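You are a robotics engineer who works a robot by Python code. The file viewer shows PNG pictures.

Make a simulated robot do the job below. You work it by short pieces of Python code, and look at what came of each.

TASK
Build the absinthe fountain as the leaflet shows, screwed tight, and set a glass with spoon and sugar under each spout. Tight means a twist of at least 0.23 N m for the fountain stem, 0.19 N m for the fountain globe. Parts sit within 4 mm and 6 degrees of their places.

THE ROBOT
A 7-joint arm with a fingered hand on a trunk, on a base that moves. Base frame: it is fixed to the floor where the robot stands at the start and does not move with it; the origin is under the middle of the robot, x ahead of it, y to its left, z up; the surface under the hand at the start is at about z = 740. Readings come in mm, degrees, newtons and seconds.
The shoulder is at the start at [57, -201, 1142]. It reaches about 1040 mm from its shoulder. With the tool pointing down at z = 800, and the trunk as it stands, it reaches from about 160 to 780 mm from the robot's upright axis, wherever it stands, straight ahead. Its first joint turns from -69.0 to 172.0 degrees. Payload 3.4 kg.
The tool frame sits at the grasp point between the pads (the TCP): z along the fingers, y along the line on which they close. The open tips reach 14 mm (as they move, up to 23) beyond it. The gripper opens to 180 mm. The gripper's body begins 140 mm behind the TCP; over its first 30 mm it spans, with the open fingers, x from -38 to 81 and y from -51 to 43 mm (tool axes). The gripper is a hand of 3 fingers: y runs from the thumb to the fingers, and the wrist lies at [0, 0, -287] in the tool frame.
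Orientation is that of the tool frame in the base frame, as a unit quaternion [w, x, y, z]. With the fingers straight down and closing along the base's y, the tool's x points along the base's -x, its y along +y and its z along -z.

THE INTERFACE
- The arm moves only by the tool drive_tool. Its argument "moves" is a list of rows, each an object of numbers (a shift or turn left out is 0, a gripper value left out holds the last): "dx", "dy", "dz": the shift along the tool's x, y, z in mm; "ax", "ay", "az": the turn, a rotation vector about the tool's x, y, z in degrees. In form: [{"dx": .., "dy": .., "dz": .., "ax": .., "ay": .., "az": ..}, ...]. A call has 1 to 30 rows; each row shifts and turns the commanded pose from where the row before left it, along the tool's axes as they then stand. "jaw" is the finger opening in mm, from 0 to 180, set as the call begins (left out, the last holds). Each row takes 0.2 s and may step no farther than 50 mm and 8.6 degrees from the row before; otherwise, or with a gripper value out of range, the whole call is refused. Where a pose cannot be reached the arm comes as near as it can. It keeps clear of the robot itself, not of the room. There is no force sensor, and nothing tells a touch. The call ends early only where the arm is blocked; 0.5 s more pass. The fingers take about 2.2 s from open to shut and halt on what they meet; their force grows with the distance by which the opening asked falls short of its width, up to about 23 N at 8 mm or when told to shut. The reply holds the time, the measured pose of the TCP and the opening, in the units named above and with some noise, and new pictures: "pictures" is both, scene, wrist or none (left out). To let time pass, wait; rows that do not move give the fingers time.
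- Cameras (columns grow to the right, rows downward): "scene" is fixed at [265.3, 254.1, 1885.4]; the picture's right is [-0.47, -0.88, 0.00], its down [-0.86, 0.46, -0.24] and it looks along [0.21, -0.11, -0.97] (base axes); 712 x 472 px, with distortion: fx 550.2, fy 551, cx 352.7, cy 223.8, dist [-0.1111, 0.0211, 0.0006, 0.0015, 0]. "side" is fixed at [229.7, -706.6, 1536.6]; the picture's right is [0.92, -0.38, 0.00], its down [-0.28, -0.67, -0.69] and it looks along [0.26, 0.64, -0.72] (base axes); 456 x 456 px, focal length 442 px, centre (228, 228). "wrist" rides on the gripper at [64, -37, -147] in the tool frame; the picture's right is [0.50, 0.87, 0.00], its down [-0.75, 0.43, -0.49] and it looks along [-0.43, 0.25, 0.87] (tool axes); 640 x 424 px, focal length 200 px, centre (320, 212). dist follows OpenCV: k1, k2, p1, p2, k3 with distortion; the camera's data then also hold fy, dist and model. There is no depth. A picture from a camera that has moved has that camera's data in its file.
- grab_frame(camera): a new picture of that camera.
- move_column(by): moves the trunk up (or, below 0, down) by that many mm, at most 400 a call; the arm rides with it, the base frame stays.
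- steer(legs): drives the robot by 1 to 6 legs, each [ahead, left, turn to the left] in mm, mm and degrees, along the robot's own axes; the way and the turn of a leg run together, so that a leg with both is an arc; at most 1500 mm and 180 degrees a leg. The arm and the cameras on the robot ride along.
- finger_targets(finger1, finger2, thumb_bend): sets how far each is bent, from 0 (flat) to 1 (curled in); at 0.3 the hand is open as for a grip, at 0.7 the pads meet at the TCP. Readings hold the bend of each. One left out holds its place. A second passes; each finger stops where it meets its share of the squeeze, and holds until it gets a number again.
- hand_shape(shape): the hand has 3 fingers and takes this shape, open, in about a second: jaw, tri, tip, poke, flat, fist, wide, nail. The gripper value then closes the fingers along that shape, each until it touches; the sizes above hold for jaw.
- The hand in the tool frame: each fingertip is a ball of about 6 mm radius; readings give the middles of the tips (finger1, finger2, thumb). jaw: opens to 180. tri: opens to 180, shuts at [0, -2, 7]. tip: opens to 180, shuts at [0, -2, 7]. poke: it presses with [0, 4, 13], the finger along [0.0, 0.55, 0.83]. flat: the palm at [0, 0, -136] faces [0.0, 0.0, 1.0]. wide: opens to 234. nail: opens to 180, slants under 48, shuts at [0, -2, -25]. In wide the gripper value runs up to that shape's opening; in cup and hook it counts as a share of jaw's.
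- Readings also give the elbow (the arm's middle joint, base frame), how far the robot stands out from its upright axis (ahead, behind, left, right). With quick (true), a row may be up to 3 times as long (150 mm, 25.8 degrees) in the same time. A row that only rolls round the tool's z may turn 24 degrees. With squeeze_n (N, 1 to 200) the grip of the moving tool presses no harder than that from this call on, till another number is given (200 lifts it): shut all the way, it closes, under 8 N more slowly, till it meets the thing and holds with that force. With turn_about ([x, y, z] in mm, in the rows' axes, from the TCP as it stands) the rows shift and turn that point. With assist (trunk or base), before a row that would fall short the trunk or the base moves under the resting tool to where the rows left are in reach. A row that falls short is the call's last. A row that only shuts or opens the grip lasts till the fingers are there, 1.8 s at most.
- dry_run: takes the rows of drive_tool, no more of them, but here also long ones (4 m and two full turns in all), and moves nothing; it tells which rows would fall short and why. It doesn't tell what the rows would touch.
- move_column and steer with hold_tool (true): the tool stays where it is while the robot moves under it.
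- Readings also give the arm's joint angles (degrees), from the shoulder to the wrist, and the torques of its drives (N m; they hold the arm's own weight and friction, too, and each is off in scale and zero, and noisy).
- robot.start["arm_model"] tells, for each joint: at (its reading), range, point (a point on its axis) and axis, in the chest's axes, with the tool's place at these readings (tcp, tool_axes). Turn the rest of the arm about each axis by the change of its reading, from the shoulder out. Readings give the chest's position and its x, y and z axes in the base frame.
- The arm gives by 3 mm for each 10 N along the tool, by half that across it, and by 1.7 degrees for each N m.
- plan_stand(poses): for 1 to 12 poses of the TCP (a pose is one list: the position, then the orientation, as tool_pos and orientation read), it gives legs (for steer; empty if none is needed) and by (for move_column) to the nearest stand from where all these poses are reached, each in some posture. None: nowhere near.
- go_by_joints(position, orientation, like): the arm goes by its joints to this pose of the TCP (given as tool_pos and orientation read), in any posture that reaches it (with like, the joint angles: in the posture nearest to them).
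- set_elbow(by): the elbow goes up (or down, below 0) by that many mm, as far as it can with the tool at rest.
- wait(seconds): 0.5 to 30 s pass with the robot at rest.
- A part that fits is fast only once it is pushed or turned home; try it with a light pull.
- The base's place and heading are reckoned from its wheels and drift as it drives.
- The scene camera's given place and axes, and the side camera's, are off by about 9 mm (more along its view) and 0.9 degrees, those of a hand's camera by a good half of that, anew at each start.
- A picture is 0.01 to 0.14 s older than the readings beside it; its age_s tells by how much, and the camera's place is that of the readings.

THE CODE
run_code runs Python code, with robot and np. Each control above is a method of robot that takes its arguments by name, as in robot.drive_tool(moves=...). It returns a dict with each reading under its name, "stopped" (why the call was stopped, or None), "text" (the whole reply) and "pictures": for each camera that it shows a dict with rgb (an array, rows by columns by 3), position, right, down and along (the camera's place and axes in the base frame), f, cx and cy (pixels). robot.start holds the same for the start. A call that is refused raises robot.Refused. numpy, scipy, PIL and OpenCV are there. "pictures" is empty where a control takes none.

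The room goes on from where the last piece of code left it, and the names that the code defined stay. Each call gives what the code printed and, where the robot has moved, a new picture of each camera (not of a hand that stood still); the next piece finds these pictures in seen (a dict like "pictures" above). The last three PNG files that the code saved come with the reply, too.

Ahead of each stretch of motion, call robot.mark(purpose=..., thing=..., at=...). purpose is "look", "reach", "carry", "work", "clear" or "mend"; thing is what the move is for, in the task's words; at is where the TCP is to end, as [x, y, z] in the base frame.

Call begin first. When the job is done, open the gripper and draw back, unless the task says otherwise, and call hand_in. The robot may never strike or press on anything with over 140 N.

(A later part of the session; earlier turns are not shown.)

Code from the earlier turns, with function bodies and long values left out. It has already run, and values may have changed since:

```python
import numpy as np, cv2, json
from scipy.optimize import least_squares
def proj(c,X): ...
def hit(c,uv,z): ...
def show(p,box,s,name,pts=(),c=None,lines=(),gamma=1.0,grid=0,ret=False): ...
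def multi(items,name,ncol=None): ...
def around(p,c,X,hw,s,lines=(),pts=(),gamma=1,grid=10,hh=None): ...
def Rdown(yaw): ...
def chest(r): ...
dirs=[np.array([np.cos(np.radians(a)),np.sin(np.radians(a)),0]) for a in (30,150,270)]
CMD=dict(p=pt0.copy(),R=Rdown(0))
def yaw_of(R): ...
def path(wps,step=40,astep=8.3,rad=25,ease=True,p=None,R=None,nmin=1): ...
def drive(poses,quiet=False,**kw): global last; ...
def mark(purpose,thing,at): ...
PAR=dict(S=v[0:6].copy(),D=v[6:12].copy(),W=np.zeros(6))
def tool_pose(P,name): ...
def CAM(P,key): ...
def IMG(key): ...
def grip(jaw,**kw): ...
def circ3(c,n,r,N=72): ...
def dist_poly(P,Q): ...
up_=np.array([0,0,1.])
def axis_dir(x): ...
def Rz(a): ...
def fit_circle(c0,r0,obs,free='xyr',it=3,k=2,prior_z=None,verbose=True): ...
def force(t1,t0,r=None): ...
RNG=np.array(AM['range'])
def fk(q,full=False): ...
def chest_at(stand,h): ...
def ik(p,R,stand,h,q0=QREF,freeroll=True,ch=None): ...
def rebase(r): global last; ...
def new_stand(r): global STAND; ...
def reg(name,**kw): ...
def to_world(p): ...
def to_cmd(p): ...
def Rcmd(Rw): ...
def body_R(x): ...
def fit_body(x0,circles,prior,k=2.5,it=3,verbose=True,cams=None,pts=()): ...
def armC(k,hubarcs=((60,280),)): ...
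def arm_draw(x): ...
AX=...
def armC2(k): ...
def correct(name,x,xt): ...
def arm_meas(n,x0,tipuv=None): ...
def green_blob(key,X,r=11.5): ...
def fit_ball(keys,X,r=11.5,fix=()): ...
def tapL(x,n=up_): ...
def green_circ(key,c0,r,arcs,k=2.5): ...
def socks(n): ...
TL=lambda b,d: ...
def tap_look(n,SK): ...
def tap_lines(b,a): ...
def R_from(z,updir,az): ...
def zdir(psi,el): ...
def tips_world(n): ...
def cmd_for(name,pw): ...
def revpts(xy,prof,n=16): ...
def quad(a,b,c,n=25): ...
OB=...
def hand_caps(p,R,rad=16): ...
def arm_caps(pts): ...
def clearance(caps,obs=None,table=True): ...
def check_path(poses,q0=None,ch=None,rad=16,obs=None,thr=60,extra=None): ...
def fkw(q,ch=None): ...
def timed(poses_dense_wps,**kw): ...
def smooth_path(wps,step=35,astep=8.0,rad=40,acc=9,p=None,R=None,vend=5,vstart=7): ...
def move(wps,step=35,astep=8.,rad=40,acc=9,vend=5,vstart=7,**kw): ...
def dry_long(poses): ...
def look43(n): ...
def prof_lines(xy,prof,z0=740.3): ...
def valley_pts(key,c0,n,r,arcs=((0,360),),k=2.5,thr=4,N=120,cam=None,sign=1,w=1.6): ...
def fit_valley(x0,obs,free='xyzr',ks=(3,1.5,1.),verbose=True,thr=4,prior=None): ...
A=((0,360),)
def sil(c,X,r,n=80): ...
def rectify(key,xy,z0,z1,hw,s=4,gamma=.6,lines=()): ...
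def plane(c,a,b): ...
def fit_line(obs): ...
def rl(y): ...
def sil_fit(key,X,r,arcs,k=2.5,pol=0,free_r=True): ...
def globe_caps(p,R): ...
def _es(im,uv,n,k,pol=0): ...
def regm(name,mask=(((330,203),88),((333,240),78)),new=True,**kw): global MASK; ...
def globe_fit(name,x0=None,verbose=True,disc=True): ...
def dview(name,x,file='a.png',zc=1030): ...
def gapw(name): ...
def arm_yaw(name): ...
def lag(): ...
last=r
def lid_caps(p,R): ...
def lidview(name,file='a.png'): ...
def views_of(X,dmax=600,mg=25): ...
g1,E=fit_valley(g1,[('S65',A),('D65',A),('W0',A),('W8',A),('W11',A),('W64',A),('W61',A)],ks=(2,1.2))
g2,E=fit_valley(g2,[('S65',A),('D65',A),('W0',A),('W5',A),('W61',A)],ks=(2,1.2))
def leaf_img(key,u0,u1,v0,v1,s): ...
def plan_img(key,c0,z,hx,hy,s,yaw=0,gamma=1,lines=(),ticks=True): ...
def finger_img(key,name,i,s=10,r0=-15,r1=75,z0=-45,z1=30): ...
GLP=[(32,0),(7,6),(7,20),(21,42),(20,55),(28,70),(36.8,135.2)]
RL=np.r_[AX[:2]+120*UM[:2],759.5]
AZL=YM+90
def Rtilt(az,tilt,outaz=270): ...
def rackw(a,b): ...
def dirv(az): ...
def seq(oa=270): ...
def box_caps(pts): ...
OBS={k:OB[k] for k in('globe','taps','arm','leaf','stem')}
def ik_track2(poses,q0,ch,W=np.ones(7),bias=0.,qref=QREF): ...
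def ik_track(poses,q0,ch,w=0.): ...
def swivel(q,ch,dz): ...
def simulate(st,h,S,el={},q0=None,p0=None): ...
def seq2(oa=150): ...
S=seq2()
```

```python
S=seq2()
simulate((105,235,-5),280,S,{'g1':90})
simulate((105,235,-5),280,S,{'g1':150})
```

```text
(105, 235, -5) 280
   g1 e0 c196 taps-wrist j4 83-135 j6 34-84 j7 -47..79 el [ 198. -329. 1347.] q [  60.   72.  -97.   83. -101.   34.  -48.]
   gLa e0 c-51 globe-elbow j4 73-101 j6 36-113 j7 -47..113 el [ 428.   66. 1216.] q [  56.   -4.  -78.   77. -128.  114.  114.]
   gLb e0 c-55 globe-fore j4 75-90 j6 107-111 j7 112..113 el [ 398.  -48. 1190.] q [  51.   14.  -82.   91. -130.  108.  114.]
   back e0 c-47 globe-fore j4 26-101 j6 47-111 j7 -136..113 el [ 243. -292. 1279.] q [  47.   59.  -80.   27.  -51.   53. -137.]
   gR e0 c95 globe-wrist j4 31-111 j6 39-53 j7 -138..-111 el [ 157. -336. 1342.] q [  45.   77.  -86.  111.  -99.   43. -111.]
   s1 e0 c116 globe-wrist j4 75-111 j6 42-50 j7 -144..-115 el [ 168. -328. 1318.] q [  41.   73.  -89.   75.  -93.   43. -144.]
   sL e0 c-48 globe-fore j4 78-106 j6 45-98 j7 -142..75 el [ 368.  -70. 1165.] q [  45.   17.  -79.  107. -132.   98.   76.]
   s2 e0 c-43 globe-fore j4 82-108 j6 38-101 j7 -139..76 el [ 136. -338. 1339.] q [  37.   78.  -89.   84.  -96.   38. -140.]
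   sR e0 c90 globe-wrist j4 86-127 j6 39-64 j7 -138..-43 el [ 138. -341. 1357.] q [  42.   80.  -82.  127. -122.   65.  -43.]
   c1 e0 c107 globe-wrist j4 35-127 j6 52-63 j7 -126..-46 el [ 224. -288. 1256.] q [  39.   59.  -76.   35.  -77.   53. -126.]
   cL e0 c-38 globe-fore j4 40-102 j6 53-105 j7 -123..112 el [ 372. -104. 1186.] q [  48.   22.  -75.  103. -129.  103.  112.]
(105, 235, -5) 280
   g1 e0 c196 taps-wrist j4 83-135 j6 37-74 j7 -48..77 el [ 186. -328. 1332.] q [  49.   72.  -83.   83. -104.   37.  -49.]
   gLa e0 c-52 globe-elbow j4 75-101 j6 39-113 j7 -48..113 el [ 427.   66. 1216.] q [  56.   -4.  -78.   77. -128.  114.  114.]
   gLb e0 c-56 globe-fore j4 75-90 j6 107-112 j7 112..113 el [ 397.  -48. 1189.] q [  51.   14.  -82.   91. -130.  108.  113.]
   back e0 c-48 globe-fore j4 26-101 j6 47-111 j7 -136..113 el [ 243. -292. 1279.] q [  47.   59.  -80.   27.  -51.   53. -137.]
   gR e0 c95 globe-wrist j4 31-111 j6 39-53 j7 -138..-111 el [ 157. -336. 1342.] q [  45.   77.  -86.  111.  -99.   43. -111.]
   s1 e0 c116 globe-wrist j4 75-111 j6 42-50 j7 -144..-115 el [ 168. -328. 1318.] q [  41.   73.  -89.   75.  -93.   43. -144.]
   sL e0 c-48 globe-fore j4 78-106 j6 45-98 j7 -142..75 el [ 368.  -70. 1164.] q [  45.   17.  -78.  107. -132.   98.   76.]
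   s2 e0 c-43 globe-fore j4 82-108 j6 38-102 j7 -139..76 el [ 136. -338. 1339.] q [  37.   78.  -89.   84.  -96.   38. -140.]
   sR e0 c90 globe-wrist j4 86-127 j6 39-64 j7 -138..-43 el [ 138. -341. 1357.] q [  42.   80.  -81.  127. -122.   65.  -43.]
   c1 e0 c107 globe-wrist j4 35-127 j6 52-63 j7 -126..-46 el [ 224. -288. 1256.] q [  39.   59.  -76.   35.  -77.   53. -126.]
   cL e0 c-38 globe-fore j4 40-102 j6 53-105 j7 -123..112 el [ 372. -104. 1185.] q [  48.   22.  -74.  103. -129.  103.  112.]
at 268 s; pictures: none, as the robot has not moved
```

```python
def seq3(oa=150):
    S=seq2(oa); o=[]
    for nm,w in S:
        if nm=='gLa': o+=[('gL0',w[:2]),('gLa',w[2:])]
        else: o.append((nm,w))
    return o
S=seq3()
simulate((105,235,-5),280,S,{'gLa':150})
simulate((110,260,-12),280,S,{'gL0':100})
simulate((110,260,-12),280,S,{'gLa':150})
```

```text
(105, 235, -5) 280
   g1 e0 c196 taps-wrist j4 83-135 j6 28-99 j7 -46..80 el [ 218. -327. 1371.] q [  75.   71. -117.   83.  -97.   29.  -46.]
   gL0 e0 c50 globe-wrist j4 85-100 j6 31-68 j7 -46..27 el [ 368. -239. 1374.] q [  81.   45. -104.   98. -120.   69.   27.]
   gLa e0 c45 globe-wrist j4 71-96 j6 46-75 j7 45..121 el [ 481.  117. 1414.] q [  91.  -13. -126.   75.  -77.   76.  122.]
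   gLb e0 c82 globe-fore j4 73-88 j6 64-74 j7 121..126 el [ 489.   42. 1403.] q [  90.   -2. -135.   88.  -85.   65.  126.]
   back e0 c71 globe-wrist j4 33-100 j6 34-74 j7 -144..125 el [ 257. -299. 1315.] q [  64.   60. -126.   33.  -14.   45. -144.]
   gR e0 c95 globe-wrist j4 37-111 j6 32-44 j7 -141..-109 el [ 203. -334. 1387.] q [  82.   73. -130.  111.  -93.   32. -109.]
   s1 e0 c116 globe-wrist j4 75-111 j6 31-45 j7 -145..-114 el [ 215. -325. 1355.] q [  71.   69. -131.   76.  -78.   32. -145.]
   sL e0 c38 globe-fore j4 78-104 j6 34-67 j7 -143..94 el [ 474.  -31. 1341.] q [  79.   10. -116.  104. -108.   66.   94.]
   s2 e0 c51 globe-fore j4 81-106 j6 29-71 j7 -139..94 el [ 175. -337. 1365.] q [  70.   76. -131.   83.  -88.   30. -139.]
   sR e0 c90 globe-wrist j4 86-127 j6 33-60 j7 -138..-38 el [ 170. -341. 1386.] q [  77.   78. -119.  127. -121.   59.  -38.]
   c1 e0 c107 globe-wrist j4 37-127 j6 44-62 j7 -129..-43 el [ 246. -293. 1284.] q [  53.   59. -112.   37.  -51.   45. -130.]
   cL e0 c29 globe-fore j4 42-100 j6 45-80 j7 -126..125 el [ 456.  -89. 1332.] q [  77.   19. -110.  101. -106.   77.  126.]
(110, 260, -12) 280
   g1 e0 c196 taps-wrist j4 76-135 j6 31-99 j7 -56..81 el [ 196. -298. 1354.] q [  72.   64. -112.   77.  -90.   31.  -57.]
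   gL0 e0 c50 globe-wrist j4 79-94 j6 20-49 j7 -58..30 el [ 383. -176. 1466.] q [ 100.   30. -133.   93. -106.   50.   30.]
   gLa e0 c45 globe-wrist j4 70-92 j6 52-82 j7 36..120 el [ 466.  100. 1381.] q [  86.  -13. -118.   75.  -87.   83.  120.]
   gLb e0 c62 globe-fore j4 74-87 j6 73-81 j7 119..122 el [ 463.   13. 1369.] q [  84.   -1. -127.   88.  -94.   73.  123.]
   back e7 c71 globe-wrist j4 10-96 j6 36-80 j7 -149..122 el [ 266. -236. 1263.] q [  61.   44. -146.   11.    9.   57. -150.]
   gR e1 c95 globe-wrist j4 10-106 j6 26-58 j7 -148..-120 el [ 205. -302. 1414.] q [  94.   63. -146.  107.  -80.   26. -121.]
   s1 e0 c116 globe-wrist j4 69-106 j6 28-42 j7 -155..-125 el [ 215. -293. 1357.] q [  78.   60. -142.   70.  -65.   30. -156.]
   sL e0 c89 globe-wrist j4 72-103 j6 32-53 j7 -153..95 el [ 464.   96. 1487.] q [ 104.  -14. -142.  104.  -87.   33.   96.]
   s2 e0 c95 globe-wrist j4 77-106 j6 27-54 j7 -149..94 el [ 176. -307. 1369.] q [  80.   66. -144.   78.  -75.   27. -150.]
   sR e0 c90 globe-wrist j4 80-123 j6 30-55 j7 -147..-43 el [ 160. -314. 1409.] q [  92.   70. -135.  123. -116.   54.  -43.]
   c1 e0 c107 globe-wrist j4 20-122 j6 46-60 j7 -139..-48 el [ 252. -237. 1250.] q [  55.   46. -120.   20.  -41.   51. -140.]
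   cL e0 c53 globe-wrist j4 28-99 j6 49-63 j7 -135..124 el [ 460.  -25. 1434.] q [  94.    5. -132.   99.  -91.   56.  124.]
(110, 260, -12) 280
   g1 e0 c196 taps-wrist j4 76-135 j6 31-99 j7 -56..81 el [ 196. -298. 1354.] q [  72.   64. -112.   77.  -90.   31.  -57.]
   gL0 e0 c50 globe-wrist j4 79-95 j6 33-67 j7 -55..21 el [ 339. -220. 1369.] q [  81.   40. -103.   94. -119.   67.   21.]
   gLa e0 c45 globe-wrist j4 70-92 j6 43-73 j7 38..118 el [ 465.  126. 1425.] q [  93.  -17. -128.   75.  -75.   74.  119.]
   gLb e0 c84 globe-fore j4 74-87 j6 62-72 j7 118..122 el [ 470.   53. 1414.] q [  92.   -7. -137.   88.  -83.   63.  123.]
   back e7 c71 globe-wrist j4 10-95 j6 33-71 j7 -149..122 el [ 266. -236. 1263.] q [  61.   44. -146.   11.    9.   57. -150.]
   gR e1 c95 globe-wrist j4 10-106 j6 26-58 j7 -148..-120 el [ 205. -302. 1414.] q [  94.   63. -146.  107.  -80.   26. -121.]
   s1 e0 c116 globe-wrist j4 69-106 j6 28-42 j7 -155..-125 el [ 215. -293. 1357.] q [  78.   60. -142.   70.  -65.   30. -156.]
   sL e0 c89 globe-wrist j4 72-103 j6 32-53 j7 -153..95 el [ 464.   96. 1487.] q [ 104.  -14. -142.  104.  -87.   33.   96.]
   s2 e0 c95 globe-wrist j4 77-106 j6 27-54 j7 -149..94 el [ 176. -307. 1369.] q [  80.   66. -144.   78.  -75.   27. -150.]
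   sR e0 c90 globe-wrist j4 80-123 j6 30-55 j7 -147..-43 el [ 160. -314. 1409.] q [  92.   70. -135.  123. -116.   54.  -43.]
   c1 e0 c107 globe-wrist j4 20-122 j6 46-60 j7 -139..-48 el [ 252. -237. 1250.] q [  55.   46. -120.   20.  -41.   51. -140.]
   cL e0 c53 globe-wrist j4 28-99 j6 49-63 j7 -135..124 el [ 460.  -25. 1434.] q [  94.    5. -132.   99.  -91.   56.  124.]
at 268 s; pictures: none, as the robot has not moved
```

```python
c=CAM(PAR,'W53'); print([np.round(hit(c,uv,z)) for uv,z in(((18,100),0),((75,330),0),((10,150),180))])
mark('clear','lid',CMD['p']+[0,0,36])
p0,R0=CMD['p'].copy(),CMD['R'].copy()
r=drive([(p0,R0)]*2+smooth_path([(p0+[0,0,36],None)],step=14,acc=5,vstart=4,vend=6),jaw=36)
regm('72',mask=(((328,175),62),))
lf=fit_body([*AX[:2],1186.3,0,0,0],[('W72',(0,0,-31.8),43.13,((190,350),),0),('D72',(0,0,-31.8),43.13,((150,390),),0)],[3,3,3,6,6,.1]); print(lf[:3]-31.8*axis_dir(lf))
ls=[circ3(np.r_[AX[:2],1154.5],up_,43.1)]
multi([around(IMG('D72'),CAM(PAR,'D72'),np.r_[AX[:2],1170],35,12,gamma=.6),around(IMG('D72'),CAM(PAR,'D72'),np.r_[AX[:2],1170],35,12,gamma=.6,lines=ls)],'a.png')
```

```text
[array([-1151.,  -358.,     0.]), array([-1404., -2726.,     0.]), array([-1058.,  -573.,   180.])]
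t 271.0 pos [426.5, 84.2, 1226.9] err [-1.27 -0.48 -0.8 ] rot [-0.03 -0.36  0.05] gap 35.0 stop None
   q [94.3, 134.0, -75.3, 133.7, -80.2, 104.6, 84.6] tau [-4.83, -0.83, 6.04, -1.62, 0.75, 0.02, 0.08]
72 edges ['mar0', 'mar1', 'mar2', 'brd0', 'brd2', 'brd3', 'rack2', 'rack3', 'tab0', 'tab2', 'tab3'] stand [ 3.59  3.52 -0.27] dv [-0.09 -0.12  0.89  0.12  0.03 -0.  ]
 tool [ 428.49   85.51 1228.14] cmd(world) [ 429.54   86.83 1227.7 ] tilt [ 0.3  -0.01] yaw 28.1
fit [ 428.15   86.69 1186.37    0.     -1.42    0.  ] sd [0.32 0.32 0.32 0.52 0.54 0.1 ] [(19, 0.0, 0.42), (23, -0.09, 0.39)]
[ 428.14   87.47 1154.58]
at 271 s; pictures: scene, wrist, side, a.png
```

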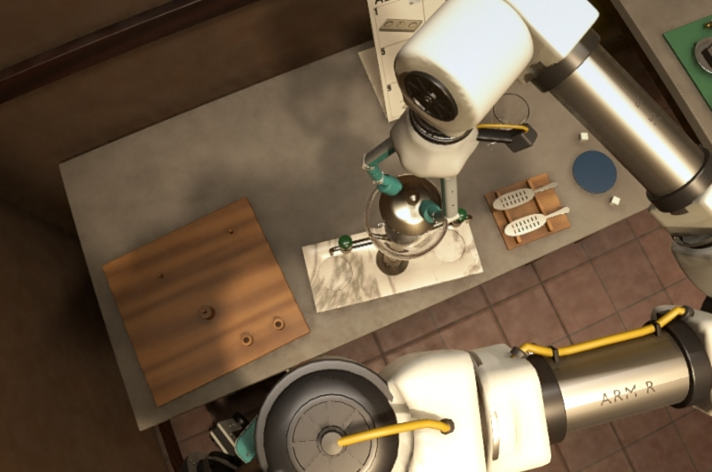

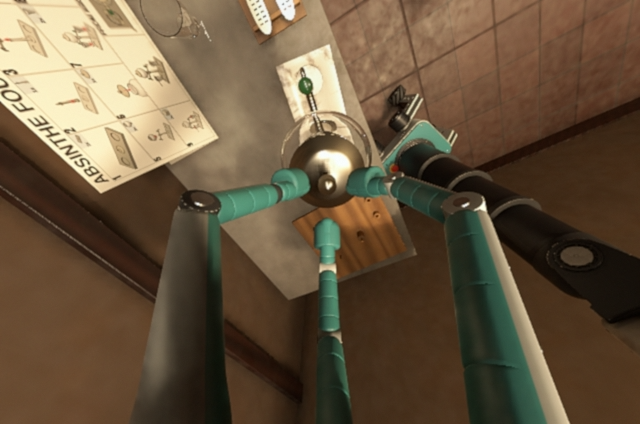

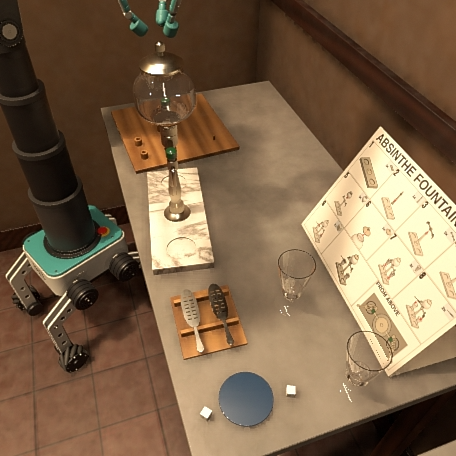

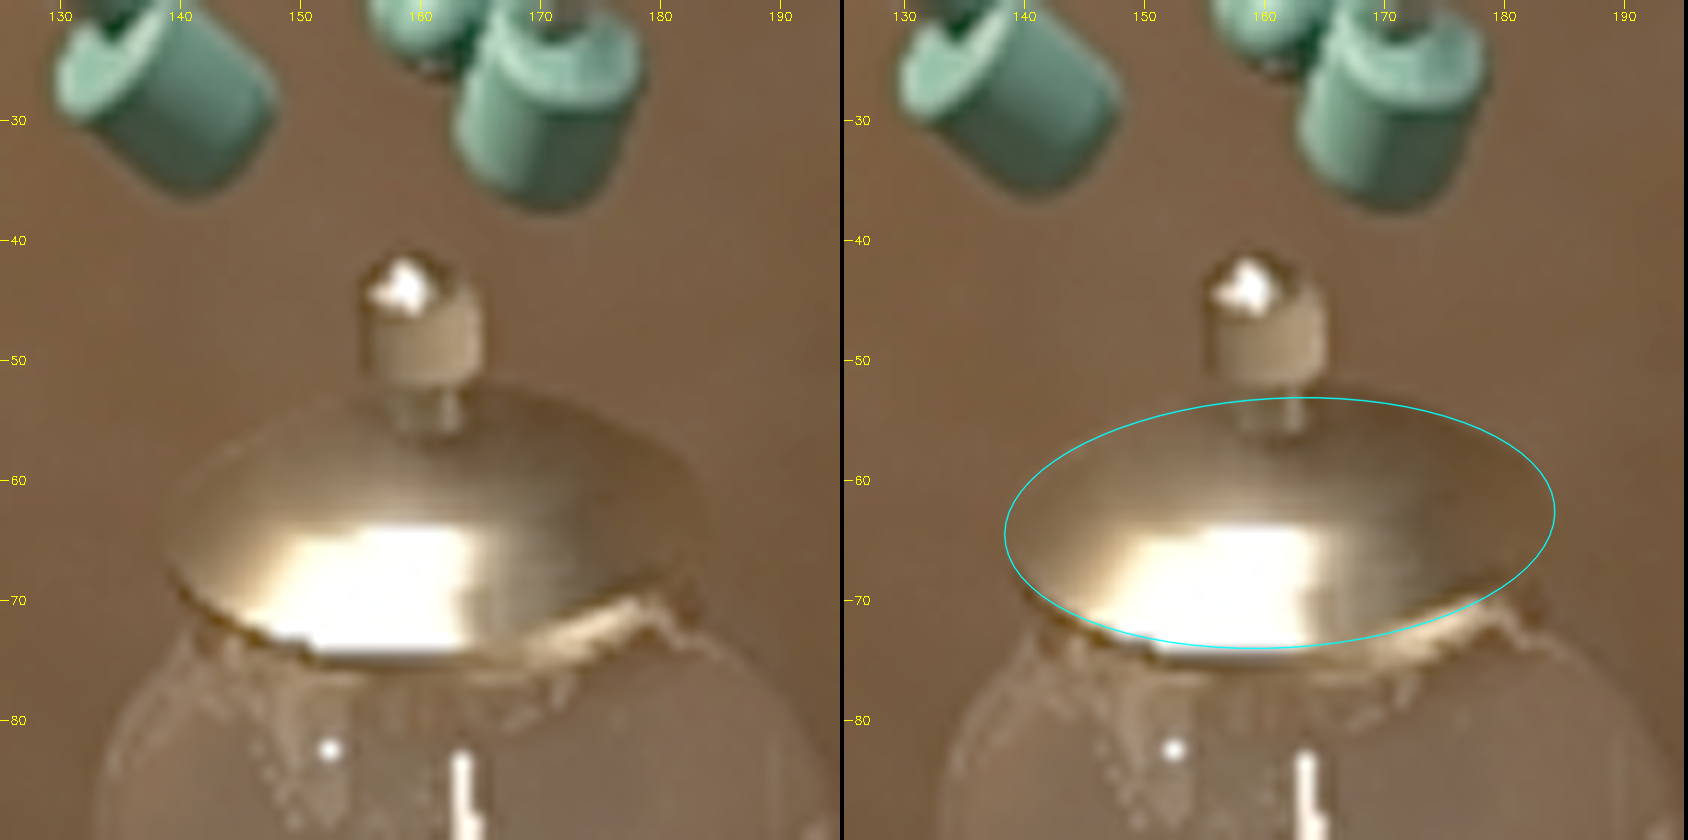

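```python
mark('reach','glass',[569,-254,860])
r=robot.steer(legs=[[-73.9,-232.2,-27.2]]); print(r['stopped']); new_stand(r); rebase(r)
reg('73',k=6)
```

```text
None
t 273.6 pos [179.5, -246.3, 1227.2] err [-0.39  0.33  0.58] rot [ 0.06 -0.05  0.02] gap 35.0 stop None
   q [94.3, 134.0, -75.3, 133.7, -80.2, 104.6, 84.7] tau [-4.17, -0.09, 6.61, -2.18, 0.83, 0.18, 0.0]
   base [102.6, 232.0, -4.9] chest [101.9, 223.5, 1431.3] elbow [-163.9, -245.2, 1421.8] travel [-538.0, 4.0] yaw 0.9 tilt [ 0.3  -0.29]
73 edges ['mar0', 'mar1', 'mar2', 'mar3', 'brd0', 'brd1', 'brd3', 'rack0', 'rack2', 'rack3', 'tab0', 'tab1', 'tab2', 'tab3'] stand [0.54 2.23 0.05] dv [ 0.    0.    0.63  0.14 -0.01 -0.  ]
 tool [ 180.88 -244.32 1227.25] cmd(world) [ 180.88 -244.32 1226.62] tilt [ 0.31 -0.15] yaw 1.0
at 274 s; pictures: scene, wrist, side
```

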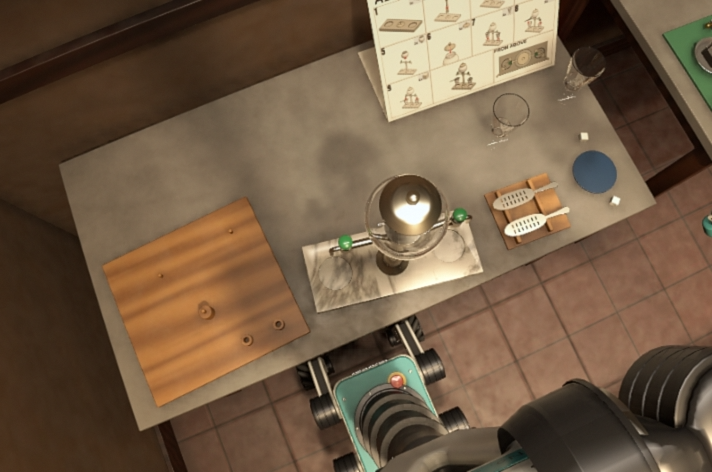

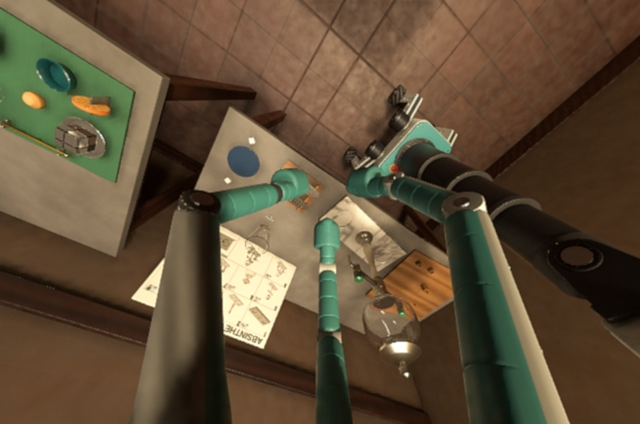

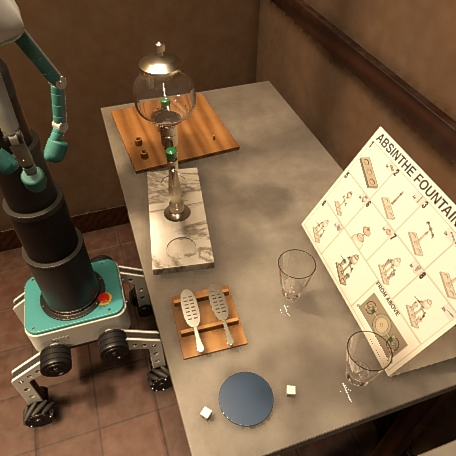

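```python
def glass_grasp(gxy,zrim,R,depth=17,rt=4.5):
    az=-R[:2,2]/np.linalg.norm(R[:2,2])
    def tips(y): p=np.r_[np.array(gxy)+az*y[0],y[1]]; return p,np.array([p+R@(d*y[2]+[0,0,7]) for d in dirs])
    def res(y):
        p,T=tips(y); return np.r_[np.linalg.norm(T[:,:2]-gxy,axis=1)-(36.8-.135*(zrim-T[:,2])+rt),T[:,2].max()-(zrim-depth)]
    y=least_squares(res,[0,zrim-20,40]).x; p,T=tips(y); print('offset',y[0],'tcp',p,'rho',y[2],'tip z',T[:,2]); return p,y[2]
Rg=Rtilt(140,20,270); pg,rho=glass_grasp(g1[:2],875.5,Rg)
OB['g1']=revpts(g1[:2],[(r,z+740.3) for r,z in GLP],20); OB['g2']=revpts(g2[:2],[(r,z+740.3) for r,z in GLP],20)
def W(wps): return [(None if p is None else to_cmd(p),(Rcmd(R) if isinstance(R,np.ndarray) else R)) for p,R in wps]
print(yaw_of(Rg))
y0=1.0
ps=smooth_path(W([([330,-290,1150],Rdown(y0+80)),([470,-270,1020],Rz(-40)@Rtilt(180,12,270)@Rz(50)),(pg+[-12,3,100],Rg),(pg+[0,0,62],Rg)]),step=36,rad=40,acc=7,vend=3,astep=8.5)
tr=check_path(ps,rad=54,thr=100); print(np.round([t[0][6] for t in tr]))
RLg=Rtilt(AZL,20,270); pL=np.r_[RL[:2]+(Rz(AZL-140)@np.r_[pg[:2]-g1[:2],0])[:2],pg[2]+19.2]
def chain(segs,q,p,R,rad=40,extra=None,el={},thr=100):
    for i,w in enumerate(segs):
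        if i in el: q=swivel(q,chest(last),el[i])
        ps_=smooth_path(W(w),step=36,rad=35,p=p,R=R); tr_=check_path(ps_,q0=q,rad=rad,extra=extra,thr=thr); q=tr_[-1][0]; p,R=ps_[-1]
    return q,p,R
o=OB.pop('g1')
chain([[(pg,Rg)],[(pg+[0,0,70],Rg),([660,-60,950],Rtilt(125,20,270))],[([665,160,950],Rtilt(105,20,270)),([580,320,925],Rtilt(85,20,270)),(pL+100*dirv(AZL)+[0,0,30],RLg)],[(pL+[0,0,10],RLg),(pL,RLg)]],tr[-1][0],*ps[-1],el={2:150})
OB['g1']=o
```

```text
offset 1.7668936833002877 tcp [ 567.47 -252.42  858.36] rho 39.280619010275146 tip z [858.5  858.5  838.35]
-130.00000000000003
n 33 max ik err 0.0 end q [  79.   69. -110.   94. -119.   54. -105.] elbow [ 230. -335. 1388.] min elbow z 1388
{'g1': (18, 'tip', 32)}
[  83.   81.   76.   71.   63.   56.   48.   40.   32.   24.   16.    8.    2.   -5.  -11.  -18.  -24.  -31.  -38.  -45.  -52.  -59.  -67.  -73.  -79.  -85.
  -91.  -97. -102. -105. -105. -105. -105.]
n 5 max ik err 0.0 end q [  74.   64. -112.   88. -122.   47. -101.] elbow [ 255. -321. 1364.] min elbow z 1364
{'table': (91, 'tip', 4)}
n 12 max ik err 0.0 end q [  79.   41. -102.   86. -118.   74.  -76.] elbow [ 385. -226. 1366.] min elbow z 1366
{'leaf': (97, 'pad', 11), 'globe': (85, 'wrist', 9), 'table': (98, 'tip', 0)}
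n 18 max ik err 0.0 end q [  88.  -15. -132.   71.  -77.   71.    1.] elbow [ 474.  115. 1397.] min elbow z 1390
{'arm': (84, 'pad', 15), 'leaf': (98, 'pad', 0), 'globe': (83, 'wrist', 2)}
n 7 max ik err 0.0 end q [  89.   -5. -138.   85.  -83.   63.    5.] elbow [ 485.   50. 1404.] min elbow z 1398
{'stem': (86, 'pad', 5), 'arm': (28, 'hand', 6), 'marble': (89, 'tip', 6), 'globe': (75, 'hand', 5), 'taps': (30, 'hand', 6)}
at 274 s; pictures: none, as the robot has not moved
```

```python
dry_long(ps)
mark('reach','glass',to_cmd(pg))
r=drive(ps,jaw=94,squeeze_n=10); print(r['elbow'],r['chest position'])
reg('74',k=5)
ga,E=fit_valley(g1,[('W74',A)],free='xy',ks=(4,2,1.2))
c=CAM(PAR,'W74')
show(IMG('W74'),(200,60,460,280),4,'a.png',c=c,lines=[circ3(ga[:3],up_,ga[3]),circ3(np.r_[ga[:2],741],up_,32)],gamma=.8,grid=20)
```

```text
every row is in reach
fingertips at the last pose, as now bent (base frame): [[590.0, -248.0, 918.0], [563.0, -280.0, 918.0], [551.0, -242.0, 905.0]]
t 280.2 pos [558.8, -252.8, 949.4] err [2.49 0.63 1.28] rot [-0.17 -0.04 -0.01] gap 94.1 stop None
   q [78.3, 73.3, -104.1, 100.8, -120.3, 59.1, -105.1] tau [11.82, 3.72, 7.34, -0.45, 0.38, -0.05, 0.05]
t 281.9 pos [565.7, -255.0, 920.9] err [-0.77  0.1   0.54] rot [-0.02 -0.11 -0.08] gap 94.1 stop None
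   q [77.3, 71.3, -105.2, 97.8, -120.6, 56.7, -104.7] tau [11.9, 4.49, 7.31, 0.09, 0.51, -0.03, 0.0]
[223.7, -335.0, 1380.9] [105.8, 224.2, 1420.4]
74 edges ['rack0', 'rack2', 'rack3', 'tab0', 'tab1'] stand [0.84 2.33 0.06] dv [ 0.2   0.09  0.43 -0.07  0.04 -0.01]
 tool [ 567.62 -253.12  920.93] cmd(world) [ 567.79 -252.3   920.36] tilt [ 15.07 -12.75] yaw -130.1
[ 569.   -253.49  875.45   36.01] sd [0.04 0.04] [('W74', 119, 0.02, 0.15)]
at 282 s; pictures: scene, wrist, side, a.png
```

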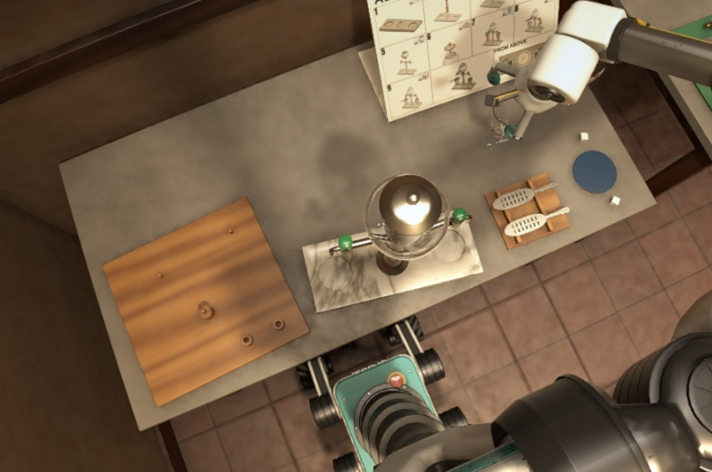

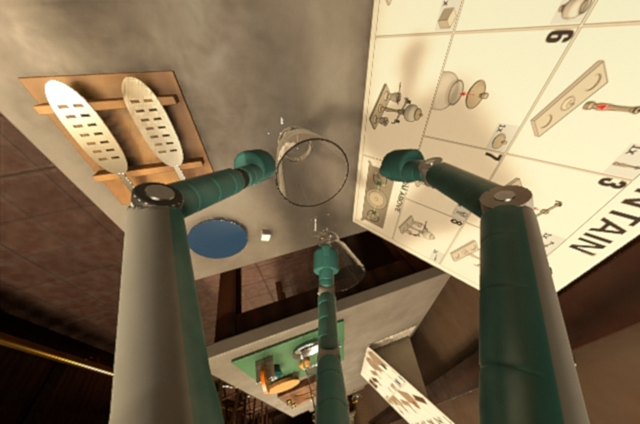

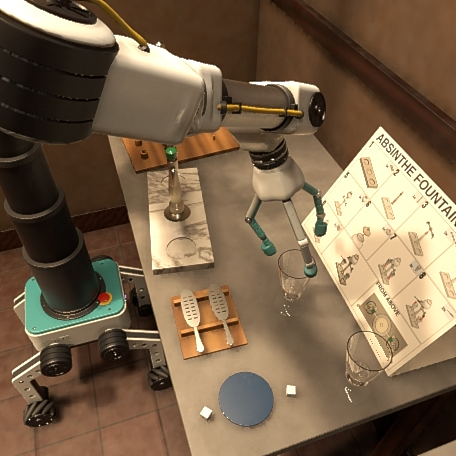

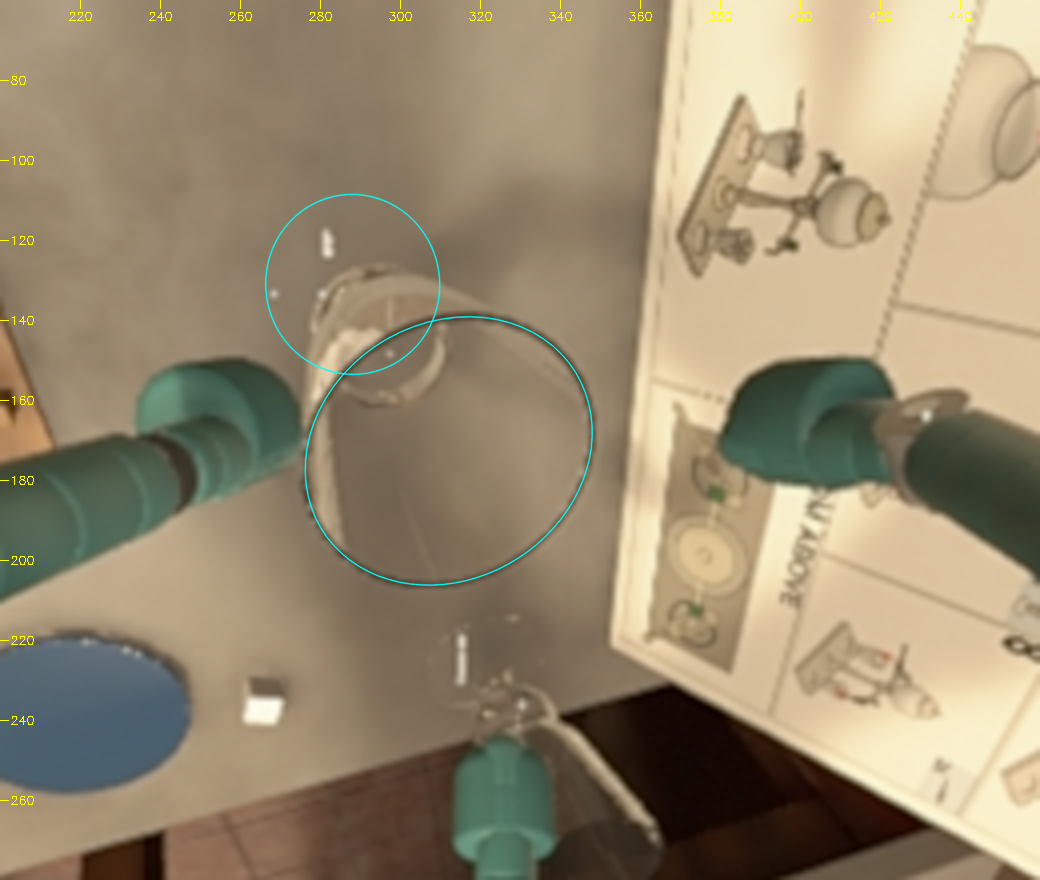

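```python
pg,rho=glass_grasp(ga[:2],875.5,Rg)
pt=cmd_for('74',pg)
r=move([(pt,None)],step=16,acc=5,vstart=6,vend=2.5,jaw=88)
reg('75')
def glass_fit(name,x0,keys='W',verbose=True,prior=(10,10,10,8,8),ks=(3,1.5,1.)):
    """x: foot centre, tilt x, tilt y; by the dark rim line"""
    x=np.array(x0[:5],float); x0=x.copy(); KS=[k+name for k in keys]; Cs={k:CAM(PAR,k) for k in KS}
    for k_ in ks:
        d=axis_dir(x); E=[valley_pts(k,x[:3]+135.15*d,d,36.0,A,k=k_*(1 if k[0]=='W' else .7)) for k in KS]
        def res(y,sep=False):
            d=axis_dir(y); r=[dist_poly(e,proj(Cs[k],circ3(y[:3]+135.15*d,d,36.0,144)))/(.25 if k[0]=='W' else .6) if len(e) else np.zeros(0) for k,e in zip(KS,E)]
            return r if sep else np.concatenate(r+[(y-x0)/np.array(prior)])
        s=least_squares(res,x,loss='soft_l1'); x=s.x
    p,R=tool_pose(PAR,name); o=R.T@(x[:3]-p); d=R.T@axis_dir(x)
    if verbose: print('glass',x,'sd',np.sqrt(np.diag(np.linalg.pinv(s.jac.T@s.jac))),[(k,len(r),round(float(np.std(r))*.25,2)) for k,r in zip(KS,res(x,True)) if len(r)],'rim',x[:3]+135.15*axis_dir(x),'\n  in tool foot',o,'axis',d)
    return np.r_[x,0],(o,d)
def held(name,G):
    p,R=tool_pose(PAR,name); d=R@G[1]; return np.r_[p+R@G[0],np.degrees(np.arctan(d[:2]/d[2])),0]
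x75,G75=glass_fit('75',[*ga[:2],740.3,0,0]); print(tool_pose(PAR,'75')[0]-pg)
```

```text
offset 1.7668936833002877 tcp [ 567.65 -252.35  858.36] rho 39.280619010275146 tip z [858.5  858.5  838.35]
t 283.7 pos [566.2, -254.5, 858.6] err [-0.3  -0.17  0.81] rot [-0.02 -0.11 -0.08] gap 88.0 stop None
   q [72.8, 67.3, -107.0, 92.5, -123.2, 51.2, -101.8] tau [12.12, 5.22, 6.07, -0.32, 0.34, 0.01, 0.0]
75 edges ['rack0', 'rack1', 'rack2', 'rack3', 'tab0', 'tab1'] stand [0.51 2.09 0.09] dv [-0.06 -0.08 -0.52 -0.05  0.03  0.06]
 tool [ 567.56 -252.57  858.38] cmd(world) [ 567.81 -251.48  857.79] tilt [ 15.06 -12.75] yaw -130.1
glass [ 568.84 -254.95  740.24    0.08    0.5 ] sd [0.25 0.33 0.11 0.11 0.11] [('W75', 118, 0.2)] rim [ 569.03 -253.77  875.38] 
  in tool foot [ -0.91 -38.32 111.78] axis [ 0.01  0.34 -0.94]
[-0.09 -0.22  0.02]
at 284 s; pictures: scene, wrist, side
```

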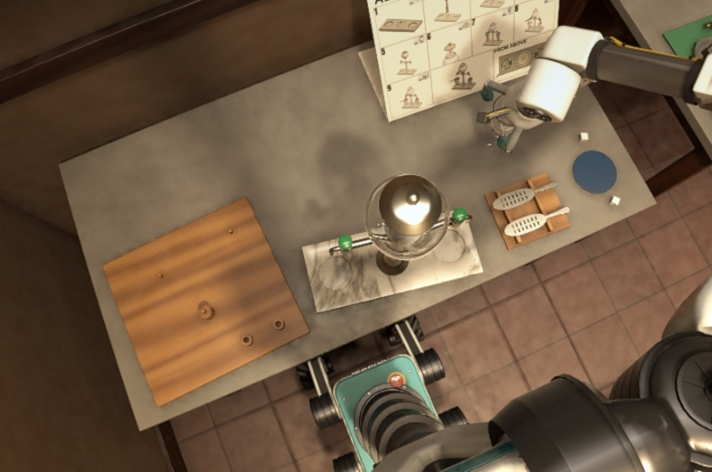

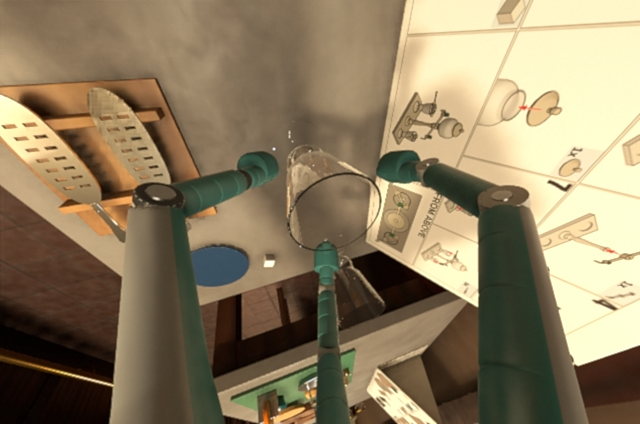

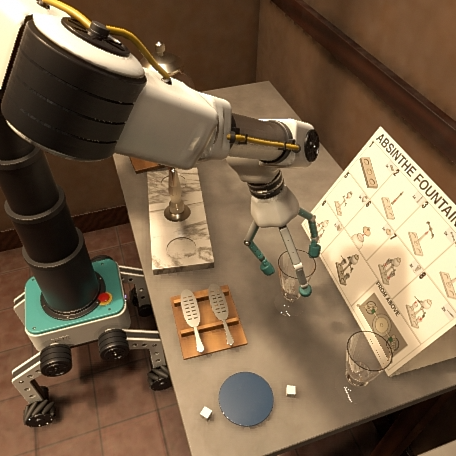

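```python
r=grip(0,squeeze_n=7.5)
reg('76'); x76,G76=glass_fit('76',x75)
tau0=np.array(last['joint torques'])
```

```text
t 285.1 pos [566.2, -254.4, 858.4] err [-0.3  -0.07  0.61] rot [ 0.04  0.04 -0.09] gap 63.2 stop None
   q [72.8, 67.2, -107.0, 92.4, -123.2, 51.2, -101.8] tau [13.21, 5.46, 6.52, -0.62, 0.26, 0.07, -0.07]
   [[32.9, 18.7, 7.3], [-33.6, 18.9, 7.3], [-0.8, -37.1, 6.6]] [0.56, 0.56, 0.56]
76 edges ['rack0', 'rack2', 'rack3', 'tab0', 'tab1'] stand [0.34 1.96 0.11] dv [-0.02 -0.03 -0.6  -0.05  0.02  0.04]
 tool [ 567.62 -252.38  858.1 ] cmd(world) [ 567.81 -251.44  857.79] tilt [ 15.04 -12.7 ] yaw -130.1
glass [ 569.07 -254.95  740.21    0.01    0.44] sd [0.27 0.36 0.12 0.12 0.11] [('W76', 116, 0.23)] rim [ 569.09 -253.92  875.36] 
  in tool foot [ -0.99 -37.91 111.66] axis [ 0.01  0.34 -0.94]
at 285 s; pictures: scene, wrist, side
```

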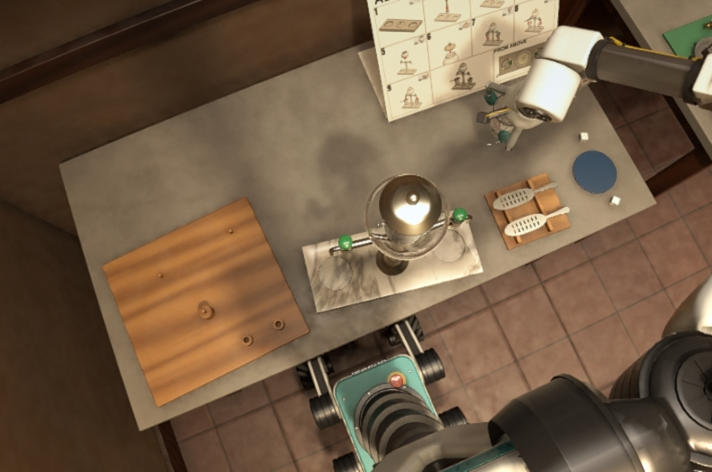

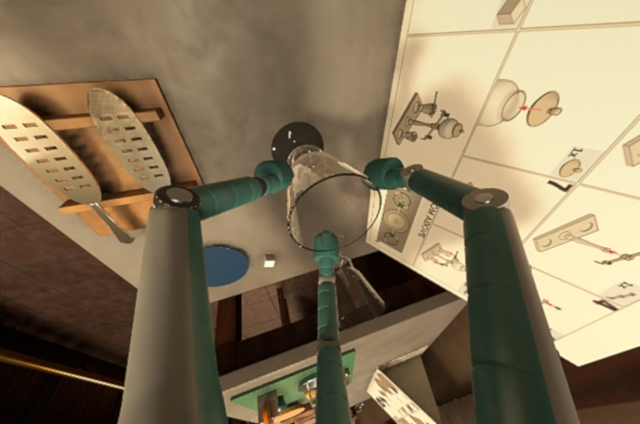

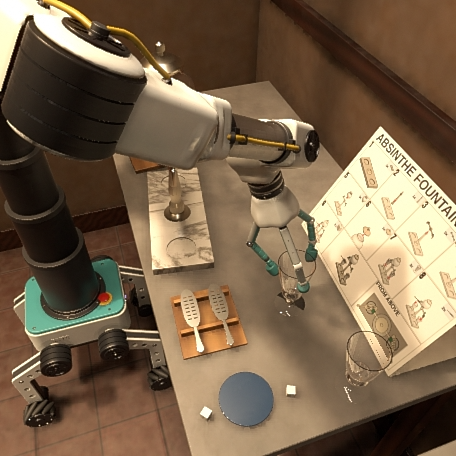

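```python
ft_=fit_circle(np.r_[ga[:2],740.5],32,[('W76',((130,400),),1)],'xyr',k=3)
show(IMG('W76'),(250,100,400,260),6,'a.png',c=CAM(PAR,'W76'),lines=[circ3(ft_[:3],up_,ft_[3])],gamma=.8,grid=20)
p76,R76=tool_pose(PAR,'76'); G0=(R76.T@(np.r_[ga[:2],740.3]-p76),R76.T@up_); BIAS=(G0[0]-G76[0],G0[1]-G76[1]); print(BIAS)
def glass_caps(p,R):
    o=p+R@G0[0]; d=R@G0[1]; return [(o+d*60,o+d*115,37,'bowl')]+[(o+32*dirv(a),o+32*dirv(a),2,'foot') for a in range(0,360,30)]
OB.pop('g1')
mark('carry','glass',to_cmd(pL))
r=move([(CMD['p']+[0,0,30],None)],step=12,acc=4,vstart=3,vend=6,squeeze_n=10)
reg('77'); x77,G77=glass_fit('77',held('77',G76)); print(r['fingertips'],force(r['joint torques'],tau0))
```

```text
[ 569.15 -254.8   740.5    33.26] sd [0.08 0.14 0.1 ] [(49, 0.03, 0.27)]
(array([ 1.07, -0.91, -0.42]), array([-0.01,  0.  ,  0.  ]))
t 286.6 pos [565.1, -253.6, 888.0] err [-1.4   0.73  0.21] rot [-0.06 -0.01 -0.1 ] gap 63.2 stop None
   q [75.2, 69.8, -105.7, 95.8, -121.9, 54.5, -103.4] tau [13.23, 5.53, 8.82, 0.25, 0.53, -0.01, -0.12]
77 edges ['rack0', 'rack2', 'rack3', 'tab0', 'tab1'] stand [0.41 1.74 0.13] dv [ 0.6  -0.46 -0.16 -0.03 -0.04  0.04]
 tool [ 567.13 -252.45  888.07] cmd(world) [ 567.99 -251.56  887.79] tilt [ 14.97 -12.79] yaw -130.1
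glass [ 569.42 -255.98  770.51   -0.33    0.88] sd [0.27 0.36 0.12 0.12 0.11] [('W77', 115, 0.23)] rim [ 568.65 -253.91  905.64] 
  in tool foot [ -0.91 -36.62 111.78] axis [ 0.01  0.33 -0.94]
[[32.9, 18.7, 7.3], [-33.6, 18.9, 7.3], [-0.8, -37.1, 6.6]] [ 0.99 -1.24 -4.04]
at 287 s; pictures: scene, wrist, side, a.png
```

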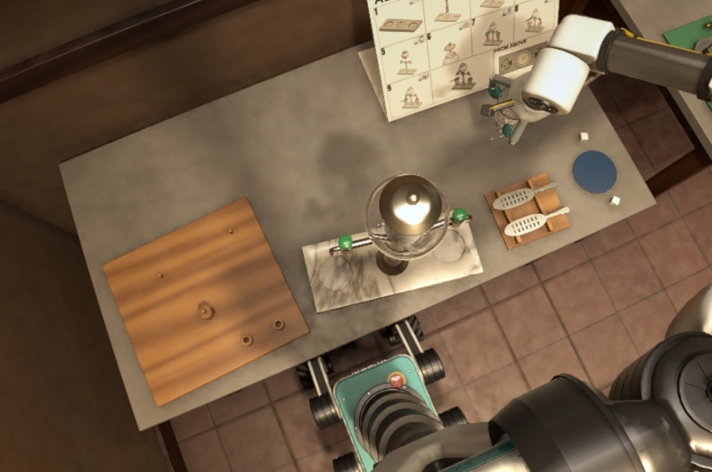

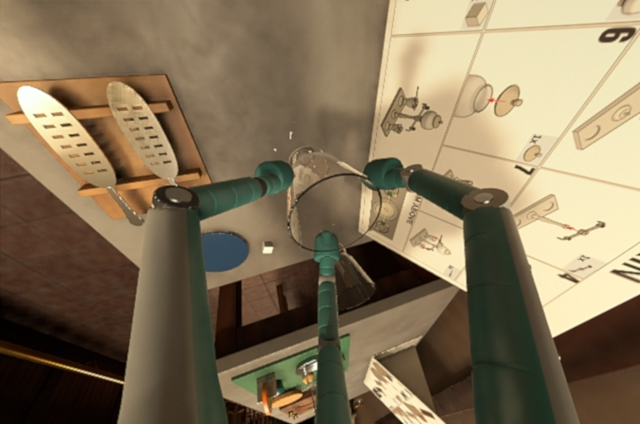

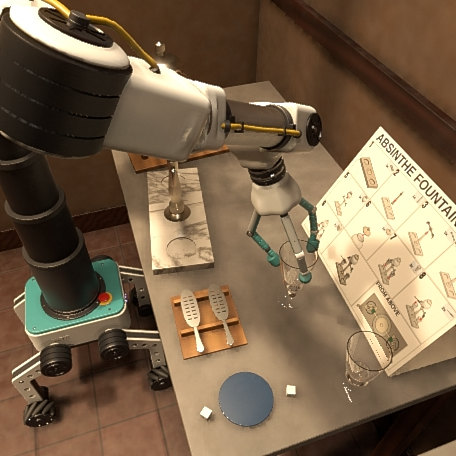

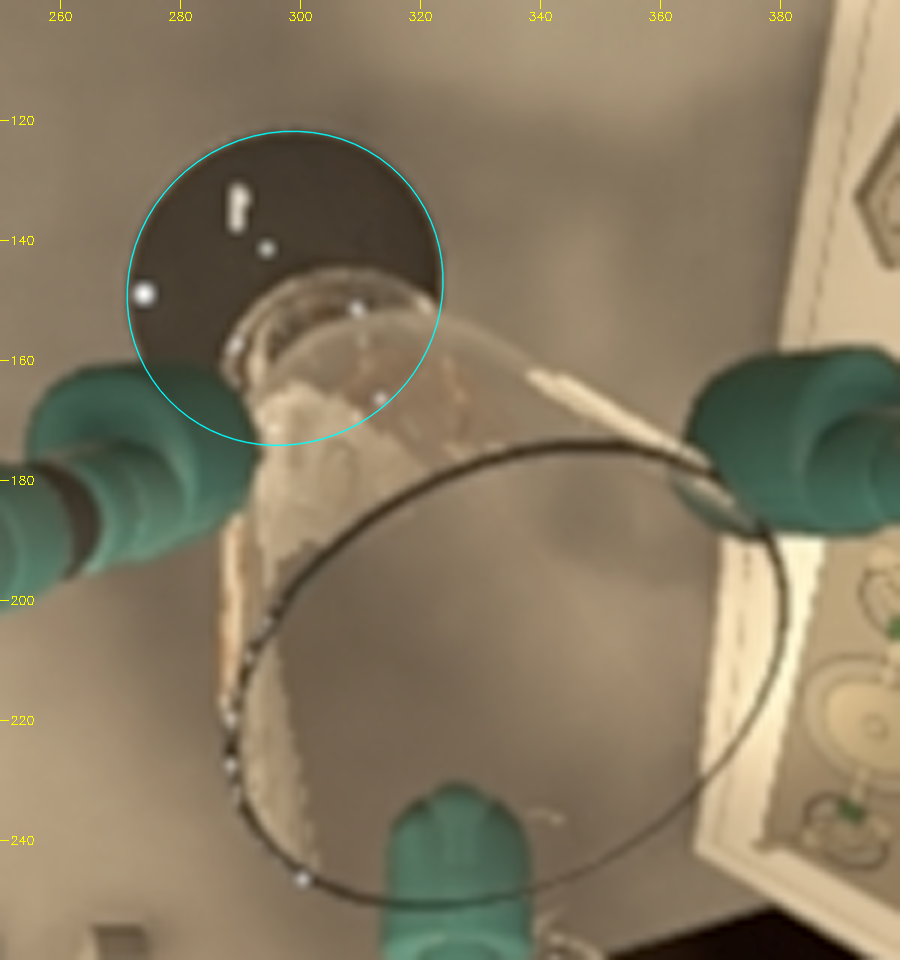

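```python
G0=G77
w1=[(pg+[15,25,70],Rg),([660,-60,950],Rtilt(125,20,270))]
ps=smooth_path(W(w1),step=32,rad=35,acc=7,vend=6); tr=check_path(ps,rad=38,extra=glass_caps,thr=100)
r=drive(ps); print(r['elbow'],r['chest position'],tr[-1][2][3])
w2=[([665,160,950],Rtilt(105,20,270)),([580,320,925],Rtilt(85,20,270)),(pL+85*dirv(AZL)+[0,0,25],RLg)]
for e in (0,100,150):
    print(e); chain([w2,[(pL+[0,0,10],RLg),(pL,RLg)]],r['joint angles'],CMD['p'],CMD['R'],el={0:e} if e else {},extra=glass_caps,rad=38,thr=90)
```

```text
n 11 max ik err 0.0 end q [  78.   42.  -98.   89. -119.   78.  -76.] elbow [ 382. -235. 1344.] min elbow z 1344
{'leaf': (52, 'foot', 10), 'globe': (85, 'wrist', 8), 'table': (34, 'foot', 0)}
t 289.2 pos [658.2, -62.3, 951.4] err [-0.74  0.68  1.4 ] rot [0.04 0.15 0.07] gap 62.7 stop None
   q [80.1, 42.7, -99.9, 90.7, -118.1, 78.0, -75.2] tau [18.93, 2.48, 8.63, -0.05, 0.21, 0.05, 0.09]
[381.1, -231.4, 1350.5] [108.9, 226.0, 1407.8] [ 381.96 -234.53 1344.16]
0
n 18 max ik err 0.0 end q [  65.   -0.  -95.   78. -113.  100.    1.] elbow [ 457.   33. 1244.] min elbow z 1244
{'arm': (64, 'bowl', 17), 'leaf': (52, 'foot', 0), 'marble': (21, 'foot', 17), 'globe': (-4, 'elbow', 17), 'table': (43, 'foot', 17)}
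n 7 max ik err 0.0 end q [  64.   11.  -98.   90. -115.   97.    2.] elbow [ 446.  -46. 1238.] min elbow z 1238
{'stem': (51, 'foot', 5), 'arm': (28, 'hand', 6), 'marble': (0, 'foot', 5), 'globe': (-8, 'fore', 6), 'taps': (30, 'hand', 6), 'table': (18, 'foot', 6)}
100
n 18 max ik err 0.0 end q [  85.   -8. -122.   77.  -86.   78.    4.] elbow [ 487.   76. 1357.] min elbow z 1357
{'arm': (64, 'bowl', 17), 'leaf': (52, 'foot', 0), 'marble': (21, 'foot', 17), 'globe': (83, 'wrist', 2), 'table': (43, 'foot', 17)}
n 7 max ik err 0.0 end q [  86.    1. -127.   89.  -91.   73.    7.] elbow [ 490.   12. 1361.] min elbow z 1358
{'stem': (51, 'foot', 5), 'arm': (28, 'hand', 6), 'marble': (0, 'foot', 5), 'globe': (63, 'fore', 6), 'taps': (30, 'hand', 6), 'table': (18, 'foot', 6)}
150
n 18 max ik err 0.0 end q [  91.  -13. -132.   78.  -76.   70.    3.] elbow [ 486.  103. 1396.] min elbow z 1388
{'arm': (64, 'bowl', 17), 'leaf': (52, 'foot', 0), 'marble': (21, 'foot', 17), 'globe': (83, 'wrist', 2), 'table': (43, 'foot', 17)}
n 7 max ik err 0.0 end q [  93.   -5. -137.   89.  -81.   63.    7.] elbow [ 493.   49. 1402.] min elbow z 1397
{'stem': (51, 'foot', 5), 'arm': (28, 'hand', 6), 'marble': (0, 'foot', 5), 'globe': (75, 'hand', 5), 'taps': (30, 'hand', 6), 'table': (18, 'foot', 6)}
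at 289 s; pictures: scene, wrist, side
```

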